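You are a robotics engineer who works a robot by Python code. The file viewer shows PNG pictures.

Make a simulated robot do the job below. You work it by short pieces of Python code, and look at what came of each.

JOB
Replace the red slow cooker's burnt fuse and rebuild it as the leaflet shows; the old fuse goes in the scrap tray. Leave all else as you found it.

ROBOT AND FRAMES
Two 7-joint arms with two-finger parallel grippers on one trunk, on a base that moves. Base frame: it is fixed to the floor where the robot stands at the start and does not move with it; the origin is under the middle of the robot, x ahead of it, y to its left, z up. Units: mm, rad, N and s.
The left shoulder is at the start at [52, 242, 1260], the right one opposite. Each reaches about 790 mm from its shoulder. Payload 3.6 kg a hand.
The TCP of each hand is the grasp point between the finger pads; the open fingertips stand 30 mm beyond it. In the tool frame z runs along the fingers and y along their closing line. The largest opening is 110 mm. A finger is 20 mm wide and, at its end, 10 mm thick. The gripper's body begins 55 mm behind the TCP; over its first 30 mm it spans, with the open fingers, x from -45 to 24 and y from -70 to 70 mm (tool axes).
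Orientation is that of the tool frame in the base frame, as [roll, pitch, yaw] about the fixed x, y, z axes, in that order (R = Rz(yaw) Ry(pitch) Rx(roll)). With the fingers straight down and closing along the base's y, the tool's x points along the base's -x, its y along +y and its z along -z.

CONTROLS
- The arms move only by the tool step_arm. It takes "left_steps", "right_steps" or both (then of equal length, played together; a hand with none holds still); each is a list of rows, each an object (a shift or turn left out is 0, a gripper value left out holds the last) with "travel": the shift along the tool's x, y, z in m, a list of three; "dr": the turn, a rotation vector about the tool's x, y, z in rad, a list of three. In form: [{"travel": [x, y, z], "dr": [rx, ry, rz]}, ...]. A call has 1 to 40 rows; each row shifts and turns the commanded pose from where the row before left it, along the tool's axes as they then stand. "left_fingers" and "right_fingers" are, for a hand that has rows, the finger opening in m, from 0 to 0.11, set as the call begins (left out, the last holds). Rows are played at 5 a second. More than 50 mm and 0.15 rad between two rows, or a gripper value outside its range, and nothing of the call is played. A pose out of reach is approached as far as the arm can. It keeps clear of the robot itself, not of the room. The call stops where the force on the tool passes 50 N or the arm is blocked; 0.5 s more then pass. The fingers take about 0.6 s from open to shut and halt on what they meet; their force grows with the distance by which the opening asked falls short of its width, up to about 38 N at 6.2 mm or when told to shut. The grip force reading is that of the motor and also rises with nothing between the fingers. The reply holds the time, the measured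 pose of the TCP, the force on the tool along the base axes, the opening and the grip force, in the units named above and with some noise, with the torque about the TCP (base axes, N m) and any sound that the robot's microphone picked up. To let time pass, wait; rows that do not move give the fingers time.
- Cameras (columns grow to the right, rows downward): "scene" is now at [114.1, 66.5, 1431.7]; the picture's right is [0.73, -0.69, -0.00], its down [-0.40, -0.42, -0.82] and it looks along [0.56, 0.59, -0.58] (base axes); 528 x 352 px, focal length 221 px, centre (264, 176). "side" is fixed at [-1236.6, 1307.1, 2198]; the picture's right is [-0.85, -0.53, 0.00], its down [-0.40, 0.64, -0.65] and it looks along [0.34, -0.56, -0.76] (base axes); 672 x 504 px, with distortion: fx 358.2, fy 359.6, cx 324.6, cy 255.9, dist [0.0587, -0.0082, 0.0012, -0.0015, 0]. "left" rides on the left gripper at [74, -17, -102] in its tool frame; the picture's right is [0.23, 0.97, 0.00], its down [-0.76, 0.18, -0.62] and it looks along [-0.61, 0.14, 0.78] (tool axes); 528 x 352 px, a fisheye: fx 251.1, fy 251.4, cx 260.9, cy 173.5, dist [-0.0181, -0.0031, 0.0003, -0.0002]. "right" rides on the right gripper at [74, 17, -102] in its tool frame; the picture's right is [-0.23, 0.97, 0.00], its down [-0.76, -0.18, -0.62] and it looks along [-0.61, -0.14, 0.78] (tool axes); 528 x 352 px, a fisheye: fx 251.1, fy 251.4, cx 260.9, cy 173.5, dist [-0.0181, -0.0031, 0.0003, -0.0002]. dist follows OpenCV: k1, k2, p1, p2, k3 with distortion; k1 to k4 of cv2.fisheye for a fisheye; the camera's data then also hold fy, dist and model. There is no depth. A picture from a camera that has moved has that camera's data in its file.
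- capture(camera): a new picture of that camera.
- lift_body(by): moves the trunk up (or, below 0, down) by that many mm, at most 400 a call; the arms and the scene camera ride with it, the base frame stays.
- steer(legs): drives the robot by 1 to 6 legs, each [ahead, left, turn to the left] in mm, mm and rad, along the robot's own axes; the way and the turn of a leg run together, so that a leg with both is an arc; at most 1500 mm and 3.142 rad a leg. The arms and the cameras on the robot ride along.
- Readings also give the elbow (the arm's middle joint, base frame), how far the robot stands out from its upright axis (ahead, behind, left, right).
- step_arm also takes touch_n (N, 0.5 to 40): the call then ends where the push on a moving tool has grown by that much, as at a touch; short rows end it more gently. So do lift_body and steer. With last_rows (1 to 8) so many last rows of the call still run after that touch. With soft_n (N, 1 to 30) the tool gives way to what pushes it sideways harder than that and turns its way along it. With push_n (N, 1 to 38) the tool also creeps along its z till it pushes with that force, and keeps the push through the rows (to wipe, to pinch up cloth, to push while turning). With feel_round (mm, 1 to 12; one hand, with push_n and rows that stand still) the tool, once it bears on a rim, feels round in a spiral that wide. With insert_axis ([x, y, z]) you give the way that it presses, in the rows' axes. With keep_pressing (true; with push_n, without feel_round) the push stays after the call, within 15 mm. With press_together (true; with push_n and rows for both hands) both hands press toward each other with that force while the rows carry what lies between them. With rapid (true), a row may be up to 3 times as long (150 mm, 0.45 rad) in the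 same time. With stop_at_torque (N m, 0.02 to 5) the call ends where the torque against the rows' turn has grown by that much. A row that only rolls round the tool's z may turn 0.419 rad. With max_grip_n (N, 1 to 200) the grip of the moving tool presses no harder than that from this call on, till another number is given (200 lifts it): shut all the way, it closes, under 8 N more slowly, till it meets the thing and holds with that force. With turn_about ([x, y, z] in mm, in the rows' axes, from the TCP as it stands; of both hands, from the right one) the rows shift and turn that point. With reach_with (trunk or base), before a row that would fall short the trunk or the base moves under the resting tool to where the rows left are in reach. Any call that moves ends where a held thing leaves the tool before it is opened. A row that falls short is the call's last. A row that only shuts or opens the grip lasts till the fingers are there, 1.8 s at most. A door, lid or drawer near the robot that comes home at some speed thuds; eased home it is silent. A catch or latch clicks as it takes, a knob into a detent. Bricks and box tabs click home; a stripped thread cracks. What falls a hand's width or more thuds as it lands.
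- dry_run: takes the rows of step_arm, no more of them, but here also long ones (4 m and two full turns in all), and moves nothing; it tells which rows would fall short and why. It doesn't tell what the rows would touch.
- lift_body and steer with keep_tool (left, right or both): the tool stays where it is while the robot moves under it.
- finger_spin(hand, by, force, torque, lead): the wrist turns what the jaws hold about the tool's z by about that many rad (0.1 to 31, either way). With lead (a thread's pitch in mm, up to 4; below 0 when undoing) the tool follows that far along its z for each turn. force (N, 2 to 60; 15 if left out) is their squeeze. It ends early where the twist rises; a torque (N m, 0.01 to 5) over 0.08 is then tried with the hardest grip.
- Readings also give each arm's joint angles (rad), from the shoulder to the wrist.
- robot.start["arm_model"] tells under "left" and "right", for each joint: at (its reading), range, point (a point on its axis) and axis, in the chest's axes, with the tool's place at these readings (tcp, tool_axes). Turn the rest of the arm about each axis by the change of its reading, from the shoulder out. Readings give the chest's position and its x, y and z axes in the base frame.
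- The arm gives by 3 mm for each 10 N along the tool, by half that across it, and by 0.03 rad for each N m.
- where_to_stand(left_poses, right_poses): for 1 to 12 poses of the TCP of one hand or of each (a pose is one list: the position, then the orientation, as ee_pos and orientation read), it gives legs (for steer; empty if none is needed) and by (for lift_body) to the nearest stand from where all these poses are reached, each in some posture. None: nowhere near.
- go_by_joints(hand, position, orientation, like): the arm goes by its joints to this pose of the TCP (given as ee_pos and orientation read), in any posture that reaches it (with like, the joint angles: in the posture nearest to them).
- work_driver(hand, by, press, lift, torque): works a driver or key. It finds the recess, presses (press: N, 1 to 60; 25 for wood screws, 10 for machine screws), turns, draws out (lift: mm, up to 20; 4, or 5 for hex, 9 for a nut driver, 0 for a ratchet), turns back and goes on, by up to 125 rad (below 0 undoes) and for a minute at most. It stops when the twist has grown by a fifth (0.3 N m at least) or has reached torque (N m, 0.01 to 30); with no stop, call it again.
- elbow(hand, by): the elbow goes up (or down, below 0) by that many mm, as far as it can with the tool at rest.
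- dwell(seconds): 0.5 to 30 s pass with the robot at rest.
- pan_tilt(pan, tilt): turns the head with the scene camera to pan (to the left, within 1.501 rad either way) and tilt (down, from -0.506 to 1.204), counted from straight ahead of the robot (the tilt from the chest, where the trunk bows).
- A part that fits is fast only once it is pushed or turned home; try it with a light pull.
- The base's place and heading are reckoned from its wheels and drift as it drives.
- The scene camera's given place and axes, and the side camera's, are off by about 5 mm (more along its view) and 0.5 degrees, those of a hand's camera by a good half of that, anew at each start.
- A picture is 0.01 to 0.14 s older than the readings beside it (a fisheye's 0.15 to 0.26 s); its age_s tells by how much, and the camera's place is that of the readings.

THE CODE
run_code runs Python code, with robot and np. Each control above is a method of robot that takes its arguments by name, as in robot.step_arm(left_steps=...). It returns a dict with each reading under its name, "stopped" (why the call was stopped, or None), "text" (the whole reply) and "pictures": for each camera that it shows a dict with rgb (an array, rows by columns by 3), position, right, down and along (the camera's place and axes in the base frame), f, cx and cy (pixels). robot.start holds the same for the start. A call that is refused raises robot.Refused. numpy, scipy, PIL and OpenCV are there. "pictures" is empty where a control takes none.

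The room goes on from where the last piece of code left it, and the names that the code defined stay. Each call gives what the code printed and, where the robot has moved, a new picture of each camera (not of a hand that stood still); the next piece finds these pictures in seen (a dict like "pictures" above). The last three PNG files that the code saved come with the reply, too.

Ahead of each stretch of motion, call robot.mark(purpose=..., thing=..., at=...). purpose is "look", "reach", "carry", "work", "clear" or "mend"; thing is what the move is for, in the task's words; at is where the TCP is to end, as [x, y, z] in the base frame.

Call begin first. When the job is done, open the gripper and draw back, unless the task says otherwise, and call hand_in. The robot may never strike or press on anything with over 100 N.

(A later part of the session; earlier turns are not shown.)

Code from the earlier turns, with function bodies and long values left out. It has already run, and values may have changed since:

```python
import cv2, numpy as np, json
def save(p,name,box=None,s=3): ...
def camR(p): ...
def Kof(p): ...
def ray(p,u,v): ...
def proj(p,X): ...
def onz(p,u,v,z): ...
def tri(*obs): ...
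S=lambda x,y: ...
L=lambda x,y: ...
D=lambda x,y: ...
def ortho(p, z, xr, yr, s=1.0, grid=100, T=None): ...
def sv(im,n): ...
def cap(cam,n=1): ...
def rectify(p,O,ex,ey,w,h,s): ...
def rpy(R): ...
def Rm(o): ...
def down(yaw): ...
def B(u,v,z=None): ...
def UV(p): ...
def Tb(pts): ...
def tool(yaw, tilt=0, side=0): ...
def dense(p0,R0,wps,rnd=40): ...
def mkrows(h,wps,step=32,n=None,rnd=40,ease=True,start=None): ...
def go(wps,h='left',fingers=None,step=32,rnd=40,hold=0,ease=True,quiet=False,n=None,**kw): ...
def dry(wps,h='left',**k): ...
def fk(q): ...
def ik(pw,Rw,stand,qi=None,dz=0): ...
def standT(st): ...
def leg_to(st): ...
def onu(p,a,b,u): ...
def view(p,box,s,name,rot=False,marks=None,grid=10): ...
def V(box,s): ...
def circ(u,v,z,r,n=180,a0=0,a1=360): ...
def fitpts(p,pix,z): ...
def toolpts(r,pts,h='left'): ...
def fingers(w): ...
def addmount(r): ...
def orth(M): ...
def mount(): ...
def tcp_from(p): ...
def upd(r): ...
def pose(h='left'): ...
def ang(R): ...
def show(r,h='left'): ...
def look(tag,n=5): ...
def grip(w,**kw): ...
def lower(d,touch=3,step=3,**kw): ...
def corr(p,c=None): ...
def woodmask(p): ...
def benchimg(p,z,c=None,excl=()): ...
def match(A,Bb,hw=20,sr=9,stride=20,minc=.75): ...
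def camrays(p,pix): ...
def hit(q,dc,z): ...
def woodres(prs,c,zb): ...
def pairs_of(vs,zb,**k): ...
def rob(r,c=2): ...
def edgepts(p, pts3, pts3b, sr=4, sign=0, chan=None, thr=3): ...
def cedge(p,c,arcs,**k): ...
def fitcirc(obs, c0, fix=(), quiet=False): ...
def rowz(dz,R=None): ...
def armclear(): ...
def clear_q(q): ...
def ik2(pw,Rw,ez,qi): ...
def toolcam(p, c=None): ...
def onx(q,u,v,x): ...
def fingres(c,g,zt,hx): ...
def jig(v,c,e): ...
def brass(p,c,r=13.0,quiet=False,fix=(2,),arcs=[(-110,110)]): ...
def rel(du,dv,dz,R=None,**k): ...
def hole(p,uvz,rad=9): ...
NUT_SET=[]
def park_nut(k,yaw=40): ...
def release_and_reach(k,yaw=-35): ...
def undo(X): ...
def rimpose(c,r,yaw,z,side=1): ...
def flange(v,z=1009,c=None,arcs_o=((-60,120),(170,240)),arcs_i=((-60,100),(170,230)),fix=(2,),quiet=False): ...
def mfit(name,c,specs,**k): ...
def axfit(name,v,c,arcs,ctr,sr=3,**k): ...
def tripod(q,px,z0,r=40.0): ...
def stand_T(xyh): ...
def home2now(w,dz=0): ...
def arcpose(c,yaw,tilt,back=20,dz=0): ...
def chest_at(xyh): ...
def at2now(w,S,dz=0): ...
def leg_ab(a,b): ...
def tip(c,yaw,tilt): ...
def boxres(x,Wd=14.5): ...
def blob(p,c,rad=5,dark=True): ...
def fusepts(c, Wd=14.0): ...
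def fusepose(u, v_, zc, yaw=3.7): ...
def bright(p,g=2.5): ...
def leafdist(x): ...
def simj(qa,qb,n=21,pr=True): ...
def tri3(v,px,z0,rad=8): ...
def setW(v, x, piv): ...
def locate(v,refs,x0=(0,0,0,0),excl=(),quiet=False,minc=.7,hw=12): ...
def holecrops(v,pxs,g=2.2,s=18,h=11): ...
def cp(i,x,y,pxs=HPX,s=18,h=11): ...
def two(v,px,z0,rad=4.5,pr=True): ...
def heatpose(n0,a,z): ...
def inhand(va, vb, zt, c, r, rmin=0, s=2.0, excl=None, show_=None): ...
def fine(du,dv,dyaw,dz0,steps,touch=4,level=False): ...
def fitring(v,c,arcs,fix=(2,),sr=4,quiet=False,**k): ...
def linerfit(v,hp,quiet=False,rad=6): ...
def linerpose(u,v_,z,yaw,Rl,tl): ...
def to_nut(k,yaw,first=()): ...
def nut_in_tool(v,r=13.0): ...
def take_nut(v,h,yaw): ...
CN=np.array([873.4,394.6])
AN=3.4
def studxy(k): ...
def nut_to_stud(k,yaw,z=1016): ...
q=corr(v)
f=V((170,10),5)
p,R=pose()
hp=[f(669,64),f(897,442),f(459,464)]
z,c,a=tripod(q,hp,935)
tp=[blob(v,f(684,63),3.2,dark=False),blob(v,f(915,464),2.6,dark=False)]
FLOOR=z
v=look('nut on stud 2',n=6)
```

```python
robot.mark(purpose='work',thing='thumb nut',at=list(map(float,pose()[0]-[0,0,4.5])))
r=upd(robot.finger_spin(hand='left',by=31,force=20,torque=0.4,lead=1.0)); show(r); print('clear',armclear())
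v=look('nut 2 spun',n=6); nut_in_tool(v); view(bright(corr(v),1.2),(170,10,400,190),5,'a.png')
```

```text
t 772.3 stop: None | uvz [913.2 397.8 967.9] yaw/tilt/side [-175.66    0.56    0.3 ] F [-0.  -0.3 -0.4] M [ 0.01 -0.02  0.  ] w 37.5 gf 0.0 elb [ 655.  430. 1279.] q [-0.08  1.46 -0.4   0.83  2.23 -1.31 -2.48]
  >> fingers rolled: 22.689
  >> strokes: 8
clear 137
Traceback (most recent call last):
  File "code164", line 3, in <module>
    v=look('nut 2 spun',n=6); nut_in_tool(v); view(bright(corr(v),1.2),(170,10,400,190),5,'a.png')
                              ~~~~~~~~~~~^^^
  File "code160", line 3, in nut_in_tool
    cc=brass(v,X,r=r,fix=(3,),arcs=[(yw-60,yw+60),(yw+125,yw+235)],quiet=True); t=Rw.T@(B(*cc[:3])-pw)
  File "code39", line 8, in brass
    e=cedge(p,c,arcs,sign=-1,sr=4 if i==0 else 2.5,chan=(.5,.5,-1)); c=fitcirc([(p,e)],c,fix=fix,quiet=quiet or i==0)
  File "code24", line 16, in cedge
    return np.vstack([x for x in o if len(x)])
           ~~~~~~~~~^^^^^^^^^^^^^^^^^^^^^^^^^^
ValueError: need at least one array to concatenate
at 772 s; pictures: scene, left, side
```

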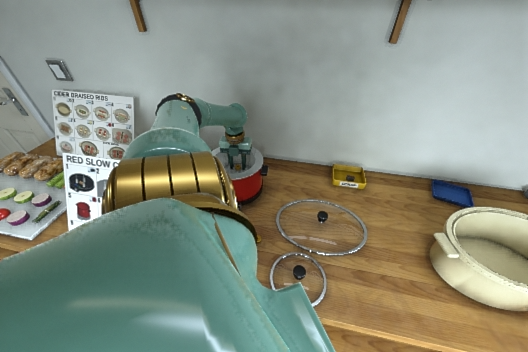

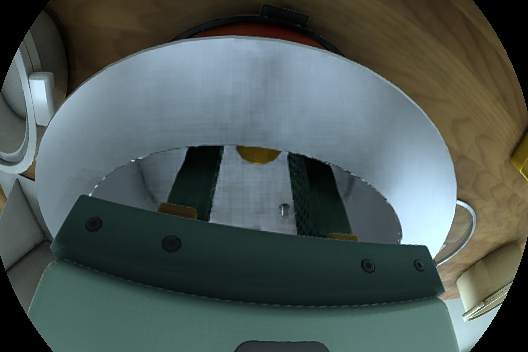

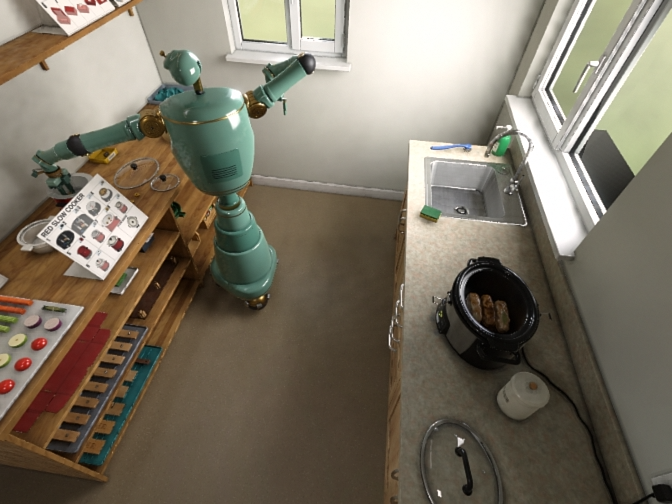

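```python
r=upd(robot.finger_spin(hand='left',by=15,force=20,torque=0.4,lead=1.0)); show(r); print('clear',armclear())
v=look('nut 2 spun 2',n=6); view(bright(corr(v),1.2),(170,10,400,190),5,'a.png')
```

```text
t 804.8 stop: it turns too hard, or the strokes slip, at about 0.37 N m | uvz [914.1 397.6 967. ] yaw/tilt/side [-88.92   0.29  -0.28] F [ 0.2 -0.3 -0.3] M [-0.   -0.03  0.01] w 37.2 gf 0.1 elb [ 651.  429. 1277.] q [-0.13  1.43 -0.3   0.83  2.19 -1.33 -0.95]
  >> fingers rolled: 4.468
  >> strokes: 4
  >> stopped: it turns too hard, or the strokes slip, at about 0.37 N m
clear 130
at 805 s; pictures: scene, left, side, a.png
```

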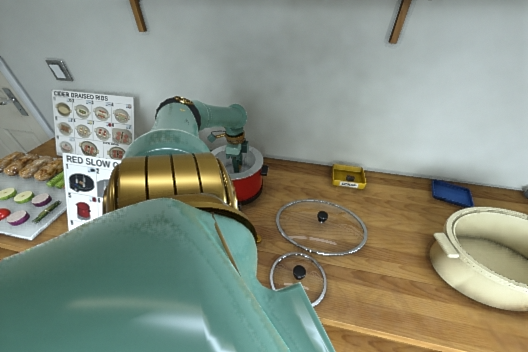

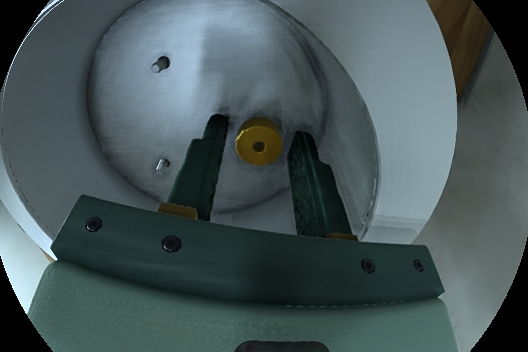

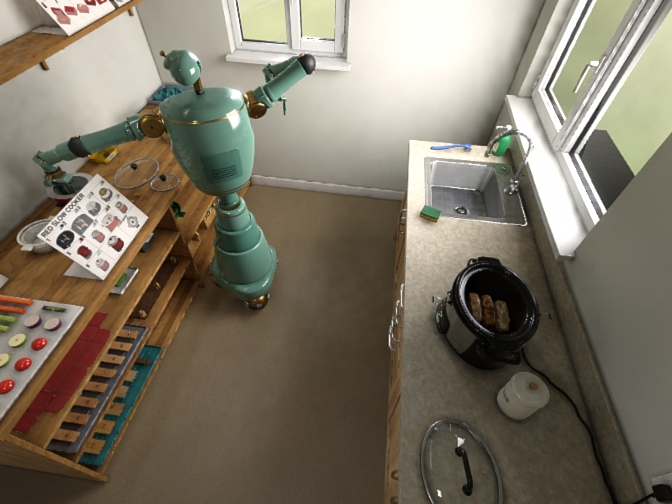

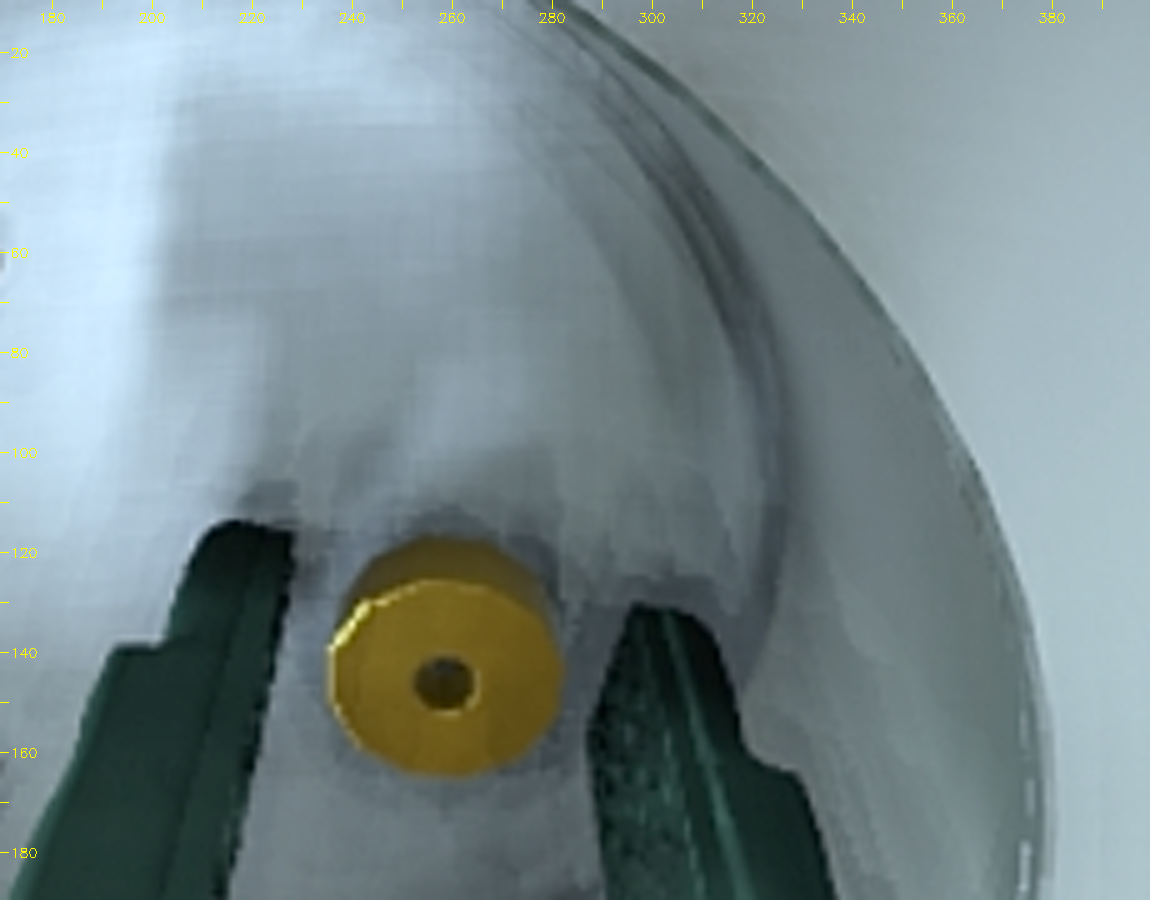

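```python
p,R=pose(); nut_in_tool(v)
co,ci=flange(v,z=1009,c=CN,arcs_o=((-40,30),),arcs_i=((-30,200),),fix=(3,))
robot.mark(purpose='clear',thing='thumb nut',at=list(map(float,p+[0,0,95])))
v,h,c=to_nut(1,20,first=[(p+[0,0,50],R),(B(895,385,1068),tool(-70))])
```

```text
hole px [258.3 146.3] at depth 18.3 [ 0.08 -0.62 18.3 ] circle in tool [-0.18 -0.5  18.98]
[ 859.01  410.76 1017.09  106.5 ] n 6 mad 0.38
[ 873.02  393.14 1011.07   78.7 ] n 29 mad 0.54
every row is in reach
t 810.6 stop: None | uvz [648.7 265.  925.2] yaw/tilt/side [19.69  0.03 -0.16] F [-0.1  0.2 -0.5] M [0.04 0.01 0.  ] w 36.1 gf 0.0 elb [ 681.  211. 1394.] q [-1.12  2.42 -0.45  2.12  2.45  0.34  1.04]
clear 164
[651.21 264.51 878.69  12.6 ] n 80 mad 0.11
nut hole [652.35 265.11 876.  ] tcp [648.72 265.01 925.2 ]
at 811 s; pictures: scene, left, side, a.png
```

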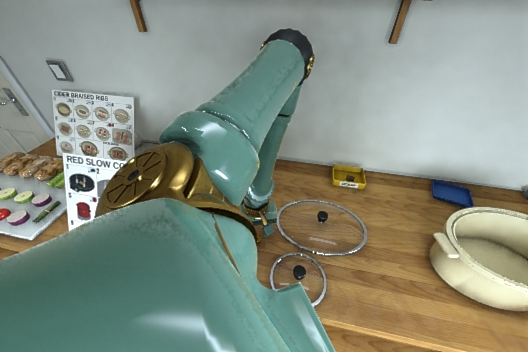

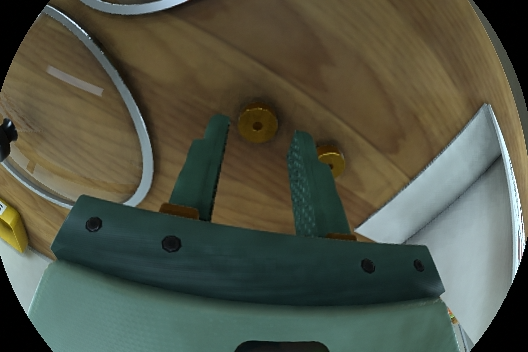

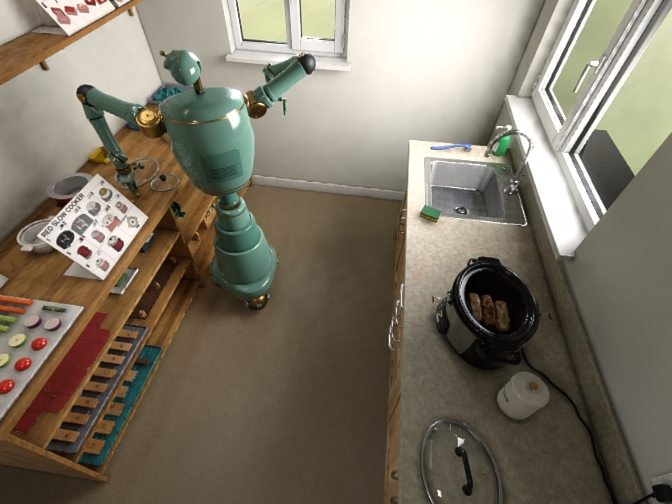

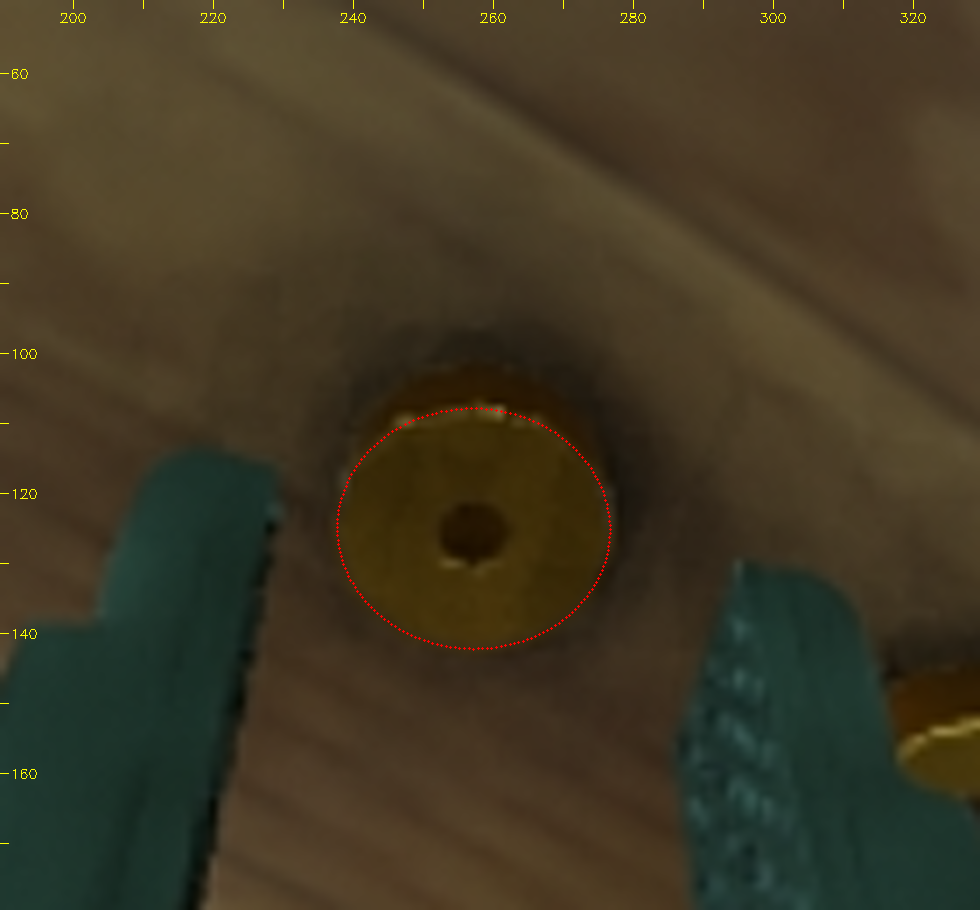

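```python
w,zt,t,r=take_nut(v,h,20)
if r['stopped'] is None and abs(zt[0])<1.0 and abs(zt[1])<2 and 16<t[2]<21:
    v=nut_to_stud(1,20)
else: view(corr(w),(190,90,330,200),7,'a.png')
```

```text
[651.85 264.86 876.65  13.  ] n 144 mad 0.15
nut top [652.2  265.03 876.33]
t 812.4 stop: None | uvz [652.4 264.7 897. ] yaw/tilt/side [20.36 -0.11 -0.06] F [0.1 0.2 0.1] M [0.02 0.   0.  ] w 36.1 gf 0.0 elb [ 692.  246. 1374.] q [-1.18  2.28 -0.32  2.03  2.83  0.28  0.63]
  >> left hand out of reach, approached as far as the arm can: row 7 (row 7: joint 1, 5 at its end (1 is at the shoulder); short by 3.0 mm and 0.0 rad)
hole px [258.  140.5] at depth 18.3 [ 3.68 -1.6  18.3 ] circle in tool [ 1.89 -1.16 21.85]
at 812 s; pictures: scene, left, side, a.png
```

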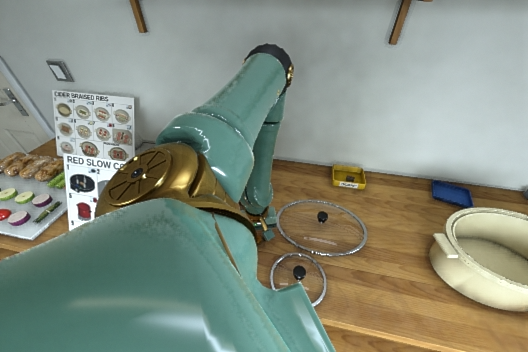

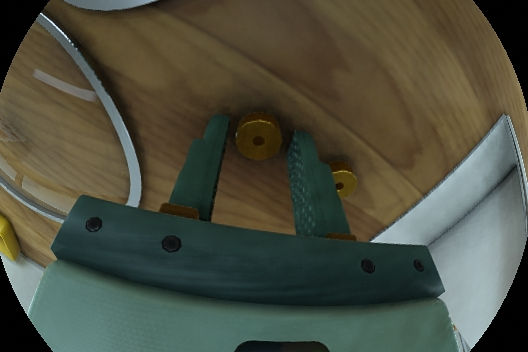

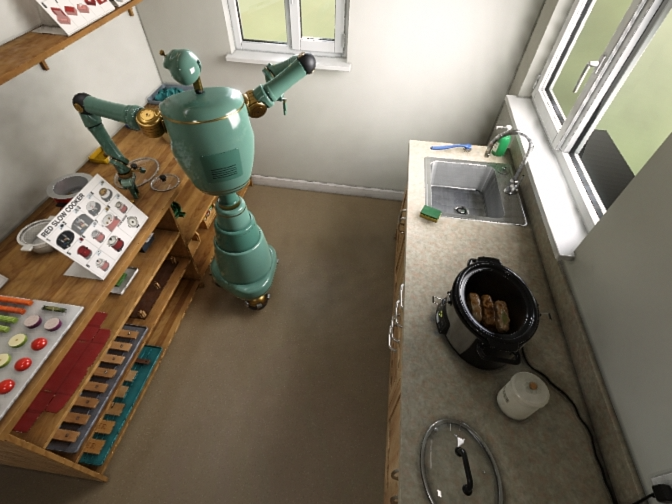

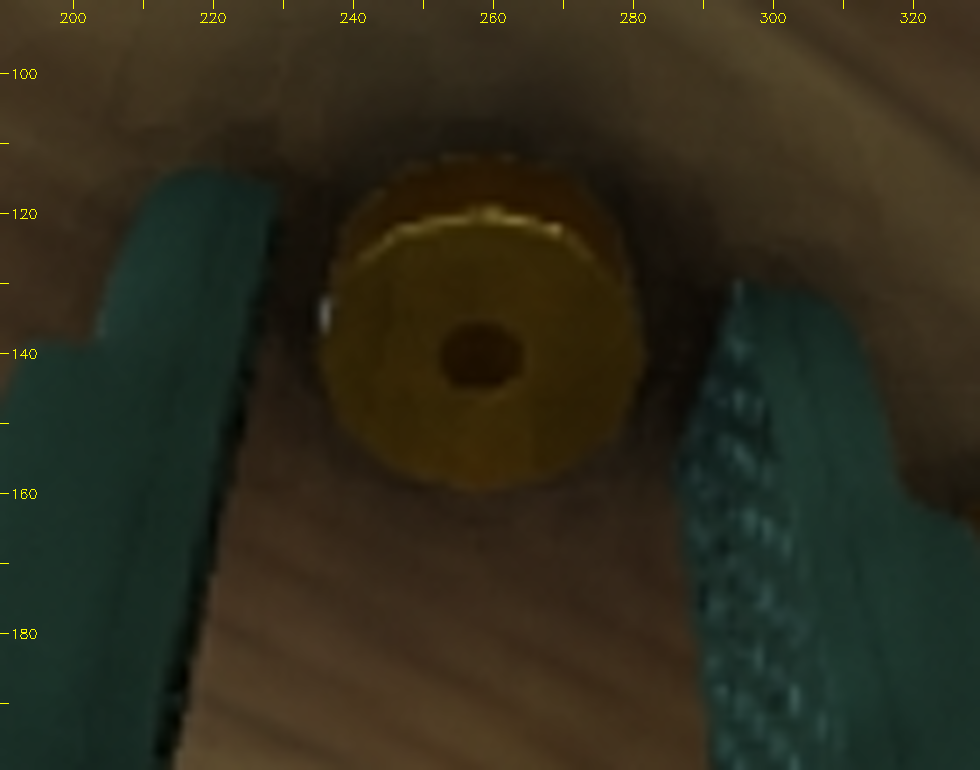

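```python
p,R=pose(); tg=p+R@np.array([1.9,-1.1,3.3]); print(UV(tg))
dry([(tg,R)],n=2)
pu=UV(tg); s=studxy(1)
for yaw in (20,-10,45):
    wp=[(tg,R),(tg+[0,0,80],R),(B(pu[0]+22,pu[1]+14,1066),tool(20)),(B(*s,1068),tool(yaw)),(B(*s,965),tool(yaw))]
    dry(wp,step=30,rnd=28)
```

```text
[651.036 262.979 893.678]
left hand would fall short: row 2 (row 2: joint 1, 5 at its end (1 is at the shoulder); short by 4.0 mm and 0.0 rad; another posture of the arm reaches the last pose; with reach_with the robot looks for a place from which the rows are in reach)
every row is in reach
every row is in reach
every row is in reach
at 812 s; pictures: scene, side
```

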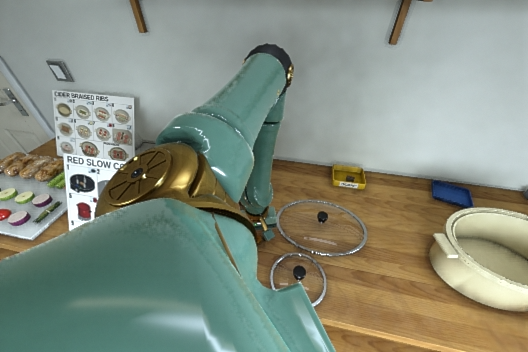

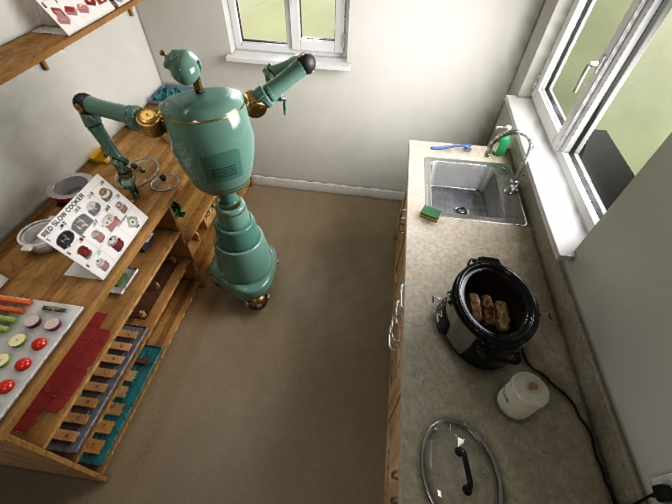

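```python
d=dry([(p+R@np.array([1.9,-1.1,0]),R)],n=2)
r=upd(robot.lift_body(by=-8,keep_tool='left')); show(r); print(r['chest position'])
w=look('astride nut b'); zt,t=nut_in_tool(w)
p,R=pose(); m=np.array([t[0],t[1],t[2]-18.6]); print(m); d=dry([(p+R@m,R)],n=2)
```

```text
every row is in reach
t 813.3 stop: None | uvz [652.7 264.8 897.3] yaw/tilt/side [20.38 -0.08 -0.08] F [-0.4 -0.1  0.6] M [-0.03  0.01 -0.01] w 36.1 gf 0.1 elb [ 690.  247. 1375.] q [-1.12  2.28 -0.36  2.06  2.86  0.28  0.58]
[91.4, 218.8, 1324.1]
hole px [259.4 141.4] at depth 18.3 [ 3.29 -0.77 18.3 ] circle in tool [ 1.66 -0.32 21.66]
[ 1.663 -0.316  3.057]
every row is in reach
at 813 s; pictures: scene, right, side
```

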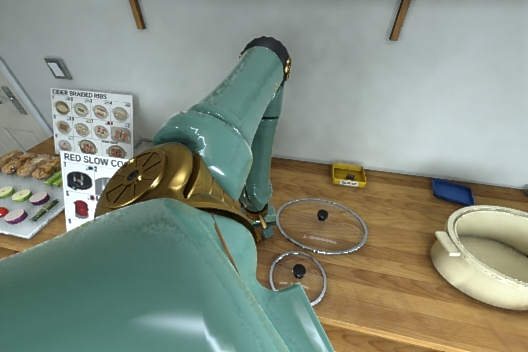

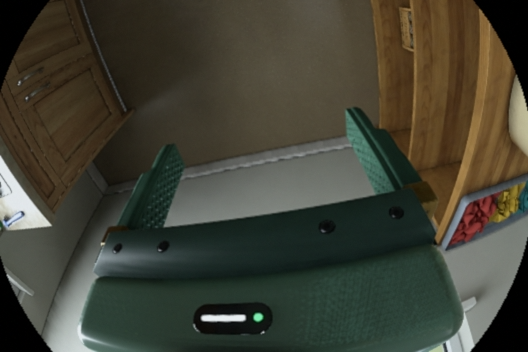

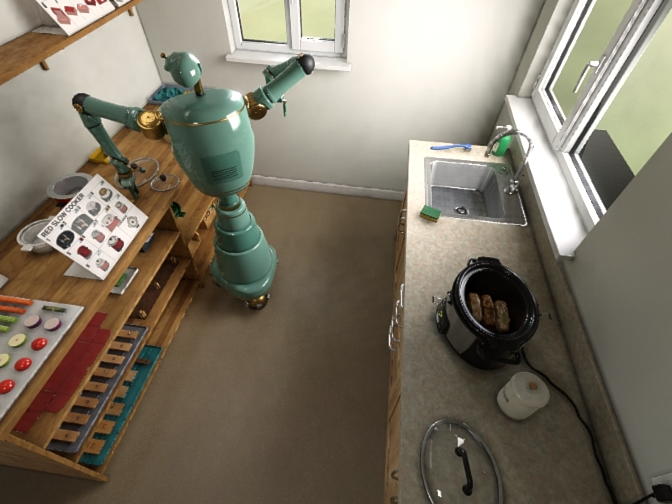

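```python
r=go([(p+R@m,R)],n=2,touch_n=4,hold=1)
w=look('astride nut c'); zt,t=nut_in_tool(w)
if r['stopped'] is None and abs(t[0])<1.0 and abs(t[1])<2 and 16<t[2]<21:
    v=nut_to_stud(1,20)
```

```text
t 814.1 stop: None | uvz [651.7 263.4 895.6] yaw/tilt/side [20.34  0.02 -0.06] F [ 0.3 -0.3 -0.7] M [ 0.03 -0.    0.02] w 36.1 gf 0.1 elb [ 689.  243. 1373.] q [-1.14  2.29 -0.35  2.06  2.82  0.29  0.63]
hole px [258.5 146.1] at depth 18.3 [ 0.24 -0.58 18.3 ] circle in tool [ 0.03 -0.43 19.11]
t 815.4 stop: None | uvz [652.2 263.5 895.6] yaw/tilt/side [20.33  0.    0.01] F [-0.8 -1.   0.3] M [-0.01 -0.02  0.  ] w 23.3 gf 22.4 elb [ 689.  243. 1373.] q [-1.14  2.3  -0.35  2.06  2.82  0.28  0.64]
every row is in reach
t 819.5 stop: None | uvz [ 851.6  428.3 1013.1] yaw/tilt/side [19.93 -0.26  0.12] F [-0.2  0.4 -1.1] M [0.02 0.   0.  ] w 23.3 gf 22.1 elb [ 635.  452. 1395.] q [ 0.32  1.88 -1.27  1.34  2.55 -0.92  0.8 ]
clear 189
hole px [258.7 147.7] at depth 18.3 [-0.73 -0.24 18.3 ] circle in tool [-0.68 -0.21 18.81]
at 820 s; pictures: scene, left, side, a.png
```

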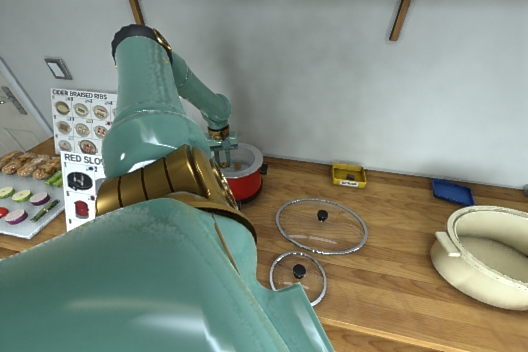

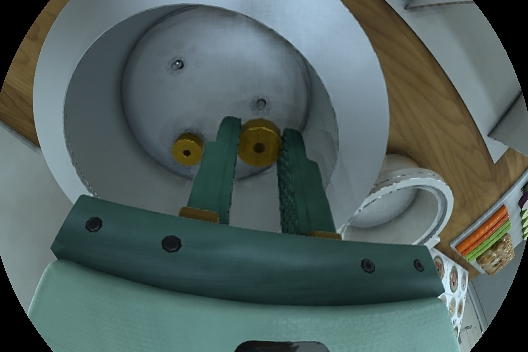

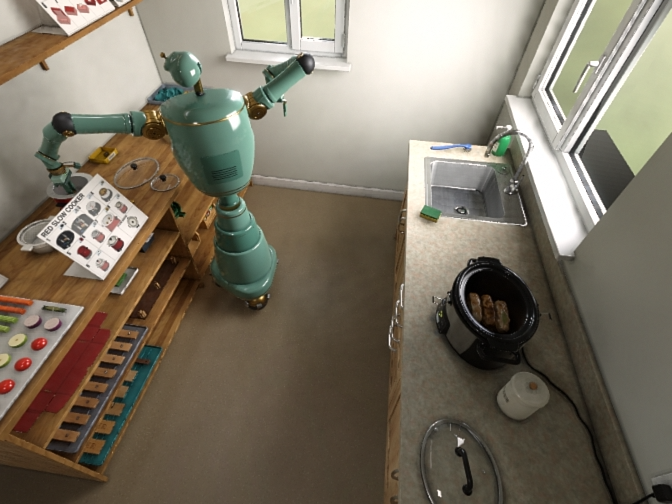

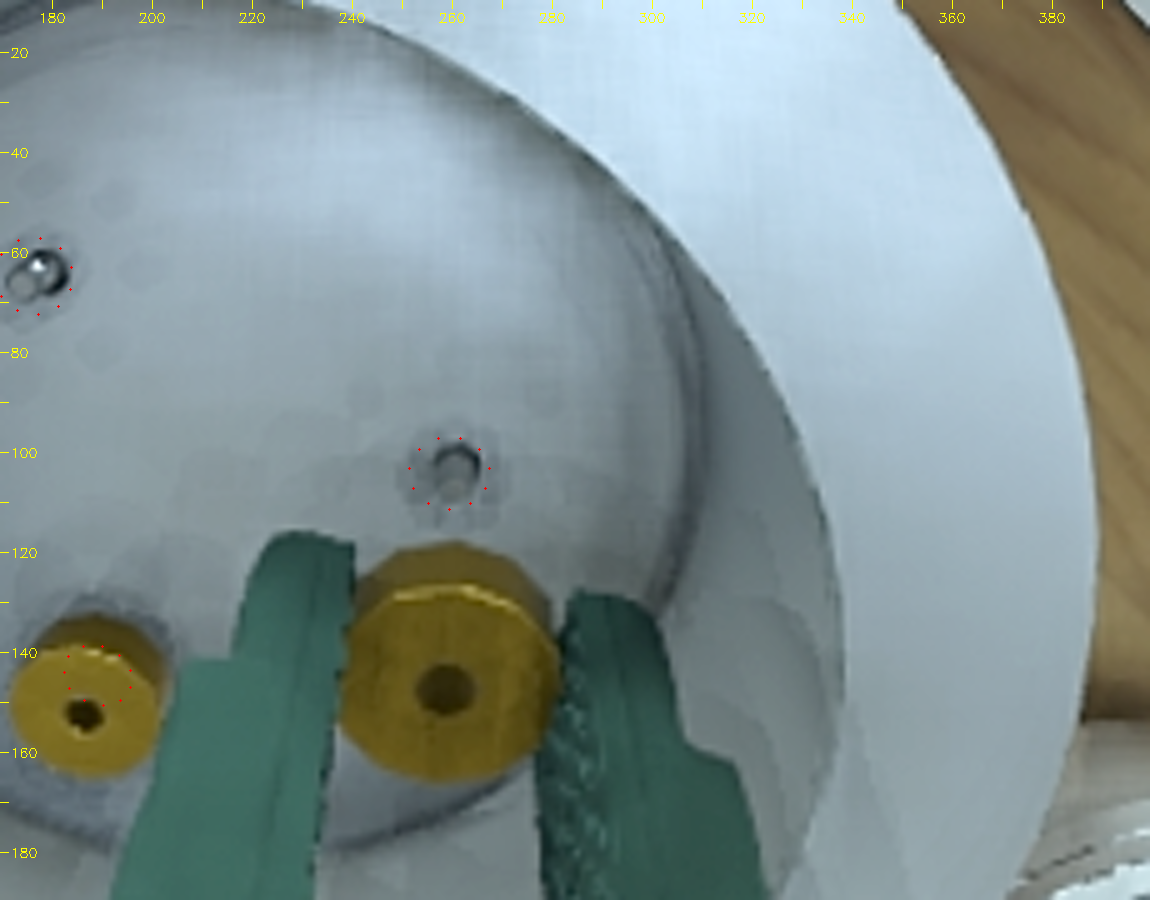

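```python
q=corr(v); f=V((170,10),5); p,R=pose()
co,ci=flange(v,z=1008,c=CN,arcs_o=((-90,-10),(90,190)),arcs_i=((-100,-10),(100,220)),fix=(3,))
hp=[f(45,272),f(457,467)]; nh=blob(v,f(85,715),6)
for z in (930,932,934):
    X=np.array([UV(onz(q,*h_,z))[:2] for h_ in hp]+[UV(onz(q,*nh,z+13))[:2]]); print(z,X.round(2).tolist(),np.linalg.norm(X-np.roll(X,1,0),axis=1).round(2),X.mean(0).round(2))
print('nut bottom',UV(p+R@[-.7,-.2,31.3]).round(2))
sv(holecrops(v,hp+[nh],g=1.5),'a.png'); print(hp)
```

```text
[ 873.85  396.05 1009.21  106.5 ] n 51 mad 0.17
[ 873.5   396.13 1009.4    78.7 ] n 70 mad 0.18
930 [[855.9, 359.37], [851.64, 429.6], [916.0, 397.75]] [71.31 70.36 71.81] [874.51 395.57]
932 [[855.16, 359.7], [850.95, 429.15], [914.5, 397.64]] [70.43 69.58 70.93] [873.54 395.5 ]
934 [[854.43, 360.02], [850.27, 428.7], [912.99, 397.54]] [69.55 68.81 70.04] [872.56 395.42]
nut bottom [852.16 428.4  981.83]
[(178.6, 64.0), (261.0, 103.0)]
at 820 s; pictures: a.png
```

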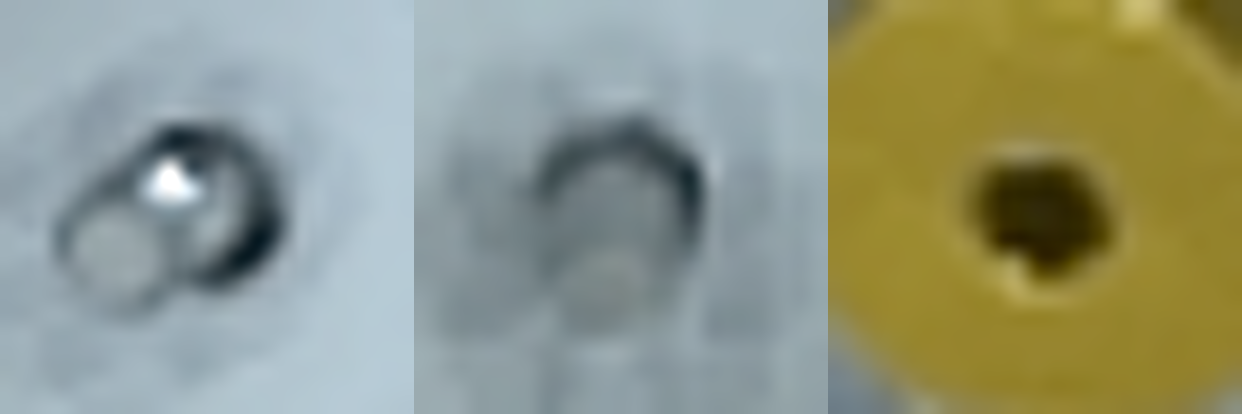

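```python
FLOOR=932.9
T_=np.array([UV(onz(q,*a,FLOOR+10))[:2] for a in (cp(0,120,248,hp),cp(1,606,287,hp))]); print(T_.round(2),np.linalg.norm(T_[0]-T_[1]))
tg=.5*(T_[1]+[850.65,428.45]); nb=UV(p+R@[-.7,-.2,31.3]); d_=tg-nb[:2]; print(d_)
r=fine(d_[0],d_[1],0,-3,[4.4]*7+[1.5]*11,touch=3,level=True)
v=look('nut on stud 1',n=6); nut_in_tool(v); print('nut bottom over floor',pose()[0][2]-31.3-FLOOR)
co,ci=flange(v,z=1009,c=CN,arcs_o=((-90,-10),(100,180)),arcs_i=((-100,-10),(100,220)),fix=(3,))
```

```text
[[854.19 359.3 ]
 [850.5  428.14]] 68.9363853552662
[-1.583 -0.106]
t 823.2 stop: stopped in row 16 (left hand): the force on the tool changed by as much as was asked; the commanded pose now lies on the row's line, as far along as the tool got | uvz [850.5 428.7 970.3] yaw/tilt/side [19.9   0.2   0.06] F [-0.6  0.2 -0.5] M [ 0.01 -0.    0.01] w 23.3 gf 22.4 elb [ 645.  450. 1365.] q [ 0.31  1.78 -1.3   1.28  2.51 -0.84  0.77]
  >> stopped in row 16 (left hand): the force on the tool changed by as much as was asked; the commanded pose now lies on the row's line, as far along as the tool got
sunk 42.8
hole px [258.7 147.9] at depth 18.3 [-0.84 -0.21 18.3 ] circle in tool [-0.88 -0.2  18.96]
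nut bottom over floor 6.104814300624071
[ 874.03  395.84 1010.49  106.5 ] n 33 mad 0.1
[ 873.81  396.24 1010.59   78.7 ] n 67 mad 0.16
at 823 s; pictures: scene, left, side
```

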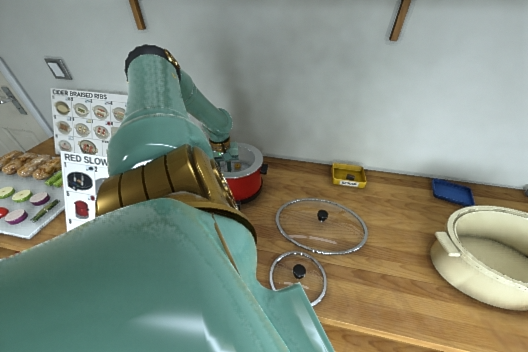

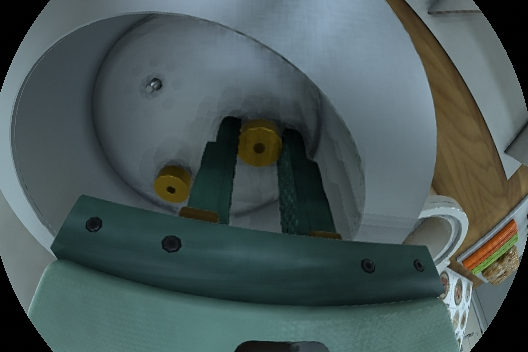

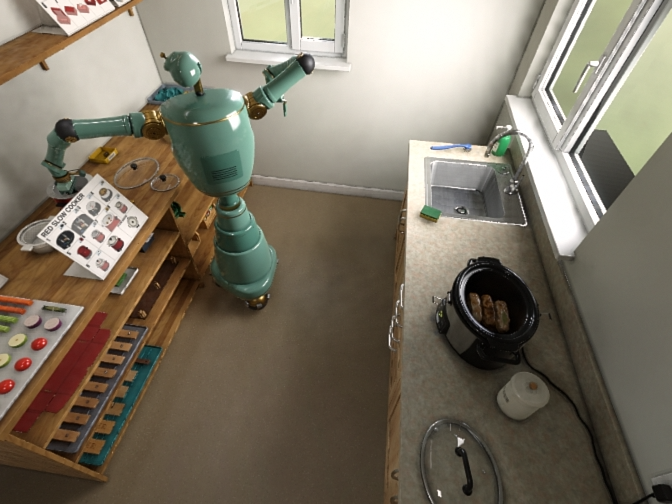

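```python
def spin_on():
    robot.mark(purpose='work',thing='thumb nut',at=list(map(float,pose()[0]-[0,0,4.5]))); tot=0
    for i in range(2):
        r=upd(robot.finger_spin(hand='left',by=31 if i==0 else 12,force=20,torque=0.4,lead=1.0)); show(r); print('clear',armclear())
        tot+=r.get('fingers rolled',0)
        if r['stopped'] or armclear()<70: break
    print('total',tot); v=look('nut tight',n=6); view(bright(corr(v),1.2),(130,10,400,210),4,'a.png'); return v
v=spin_on()
```

```text
t 889.2 stop: None | uvz [851.1 427.6 967. ] yaw/tilt/side [179.5    0.81  -0.48] F [-0.2 -0.6  0.1] M [ 0.01 -0.    0.  ] w 36.5 gf 0.1 elb [ 637.  464. 1346.] q [ 0.72  1.75 -1.58  1.25  2.38 -0.95 -2.62]
  >> fingers rolled: 22.34
  >> strokes: 8
clear 156
t 921.6 stop: the twist at the wrist rose to the torque asked for | uvz [851.7 426.8 965.9] yaw/tilt/side [-64.29  -0.83  -0.19] F [ 0.3 -0.1 -0.2] M [-0.03  0.01  0.02] w 37.0 gf 0.1 elb [ 643.  451. 1354.] q [ 0.43  1.76 -1.38  1.25  2.45 -0.89 -0.64]
  >> fingers rolled: 4.171
  >> strokes: 4
  >> stopped: the twist at the wrist rose to the torque asked for
clear 159
total 26.511
at 922 s; pictures: scene, left, side, a.png
```

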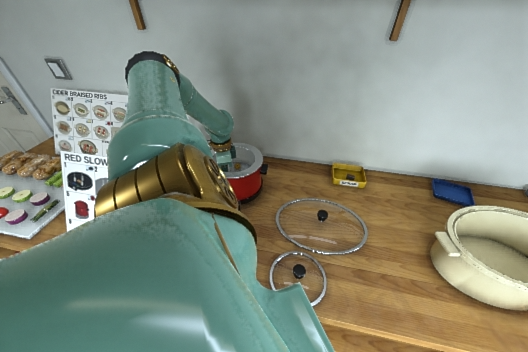

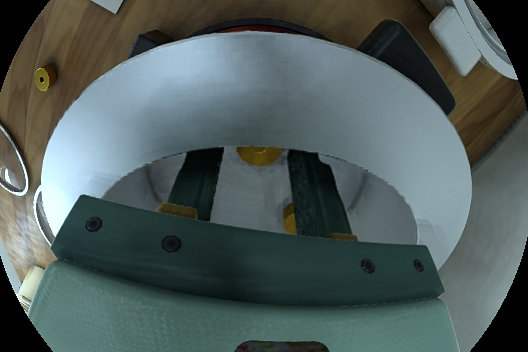

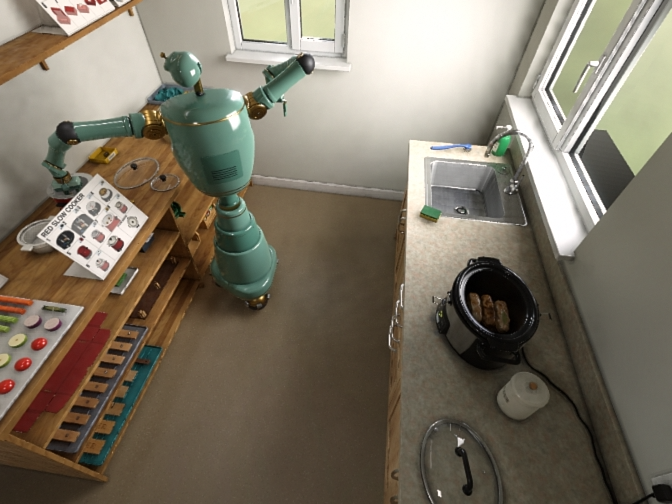

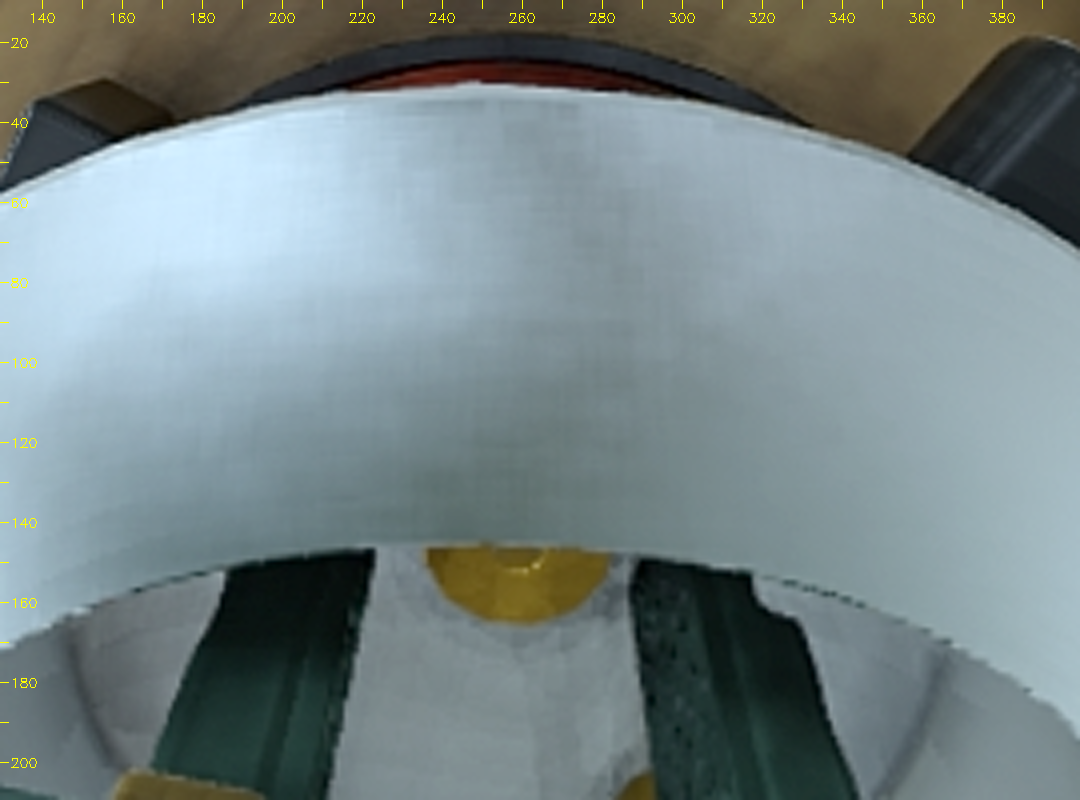

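```python
p,R=pose(); yaw=-5; u,v_=NUT_SET[0][0]+2.5,NUT_SET[0][1]-3.2
robot.mark(purpose='clear',thing='thumb nut',at=list(map(float,p+[0,0,95])))
robot.mark(purpose='reach',thing='thumb nut',at=list(map(float,B(u,v_,894))))
wp=[(p+[0,0,50],R),(B(846,418,1068),tool(-56)),(B(750,316,1066),tool(-20)),(B(u+3,v_-5,985),tool(yaw)),(B(u,v_,925),tool(yaw))]
d=dry(wp+[(B(u,v_,892),tool(yaw))],step=32,rnd=25)
if 'every row' in d['text']:
    r=go(wp,step=32,rnd=25,hold=2,fingers=36); print('clear',armclear())
    v=look('over parked nut 0'); q=corr(v); h=hole(v,(u,v_,876),rad=8); X=UV(onz(q,*h,876)); print(X)
    view(q,(190,50,330,180),7,'a.png',marks=[(circ(*X,13),(255,0,0))])
    dry([(B(X[0],X[1],893),tool(yaw))],step=7)
```

```text
every row is in reach
t 925.7 stop: None | uvz [649.8 326.7 925.7] yaw/tilt/side [-5.25  0.16  0.02] F [0.4 0.5 0. ] M [-0.01  0.05  0.  ] w 36.1 gf 0.1 elb [ 684.  268. 1395.] q [-1.    2.27 -0.64  2.13  2.3   0.36  0.54]
clear 104
[651.902 325.58  876.   ]
every row is in reach
at 926 s; pictures: scene, left, side, a.png
```

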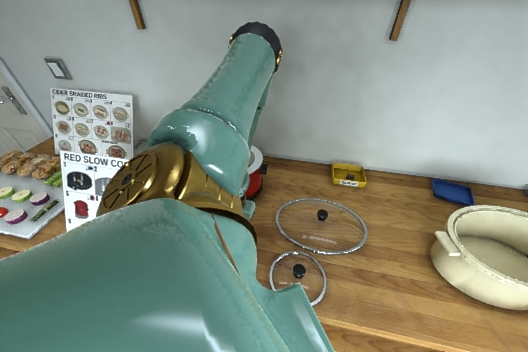

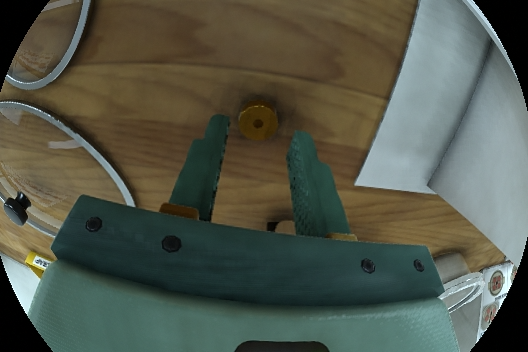

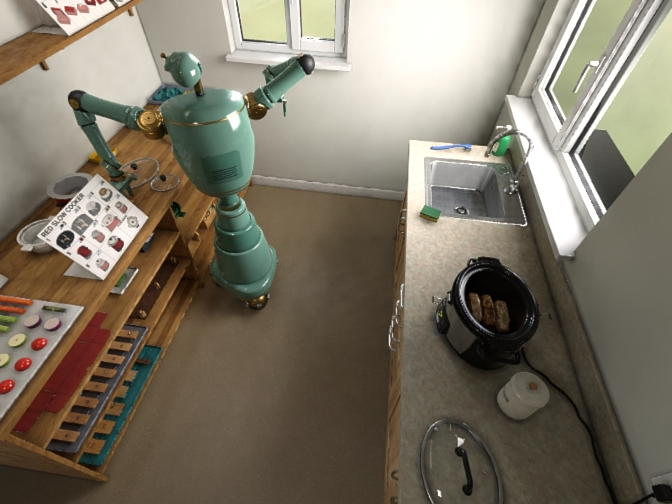

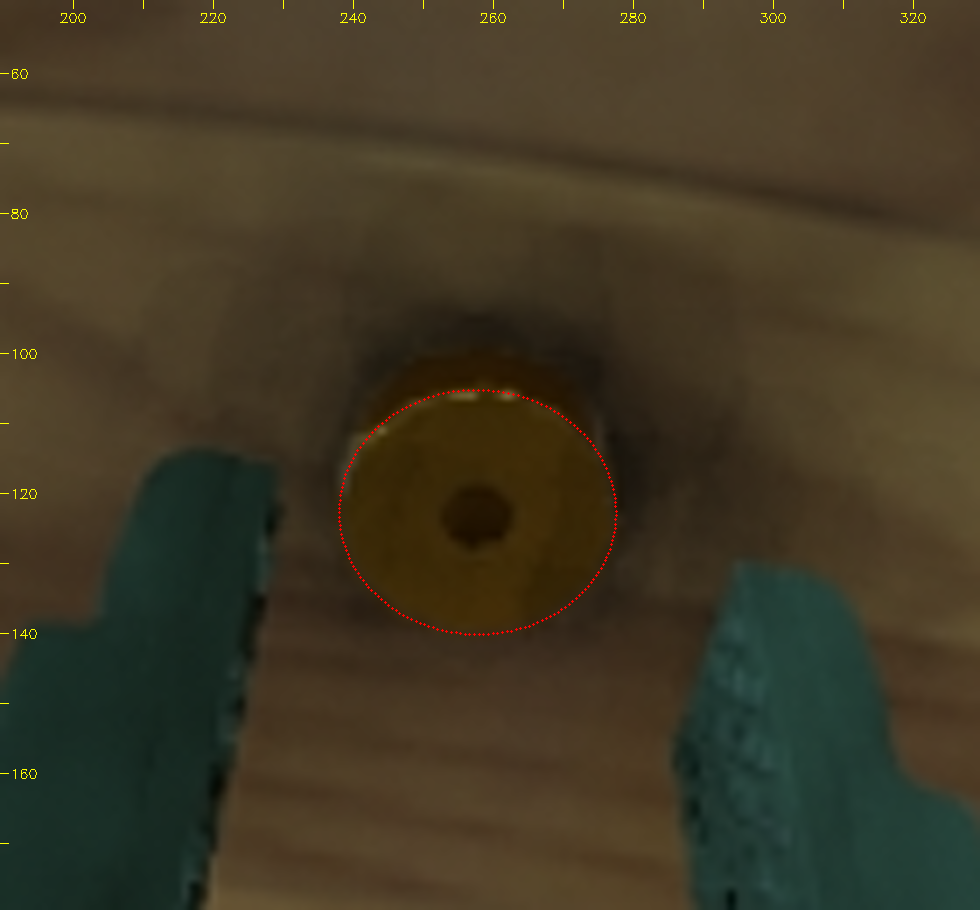

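```python
w,zt,t,r=take_nut(v,h,-5)
if r['stopped'] is None and abs(t[0])<1.1 and abs(t[1])<2 and 16<t[2]<21:
    r=grip(0,max_grip_n=22); p,R=pose(); pu=UV(p); s=np.array([854.4,359.4]); yaw=20
    robot.mark(purpose='carry',thing='thumb nut',at=list(map(float,B(*s,971))))
    wp=[(B(pu[0]+2,pu[1]-4,975),R),(B(735,305,1066),tool(0)),(B(*s,1068),tool(yaw)),(B(*s,1016),tool(yaw))]
    d=dry(wp+[(B(*s,965),tool(yaw))],step=30,rnd=25)
    if 'every row' in d['text'] and 22<r['left_grip_width']<27:
        r=go(wp,step=30,rnd=25,hold=2); print('clear',armclear())
        v=look('nut over stud 0',n=10); nut_in_tool(v); q=corr(v)
        view(bright(q,1.2),(170,10,400,210),5,'a.png')
```

```text
[651.4  325.47 876.22  13.  ] n 144 mad 0.09
nut top [651.85 325.57 876.11]
t 927.5 stop: None | uvz [652.6 325.7 894.4] yaw/tilt/side [-4.85 -0.4   0.12] F [0.8 1.  0.6] M [0.01 0.01 0.02] w 36.1 gf 0.1 elb [ 695.  267. 1366.] q [-1.14  2.23 -0.51  2.04  2.33  0.35  0.54]
hole px [259.9 145. ] at depth 18.3 [ 1.13  0.03 18.3 ] circle in tool [ 1.15  0.15 18.85]
at 928 s; pictures: scene, left, side
```

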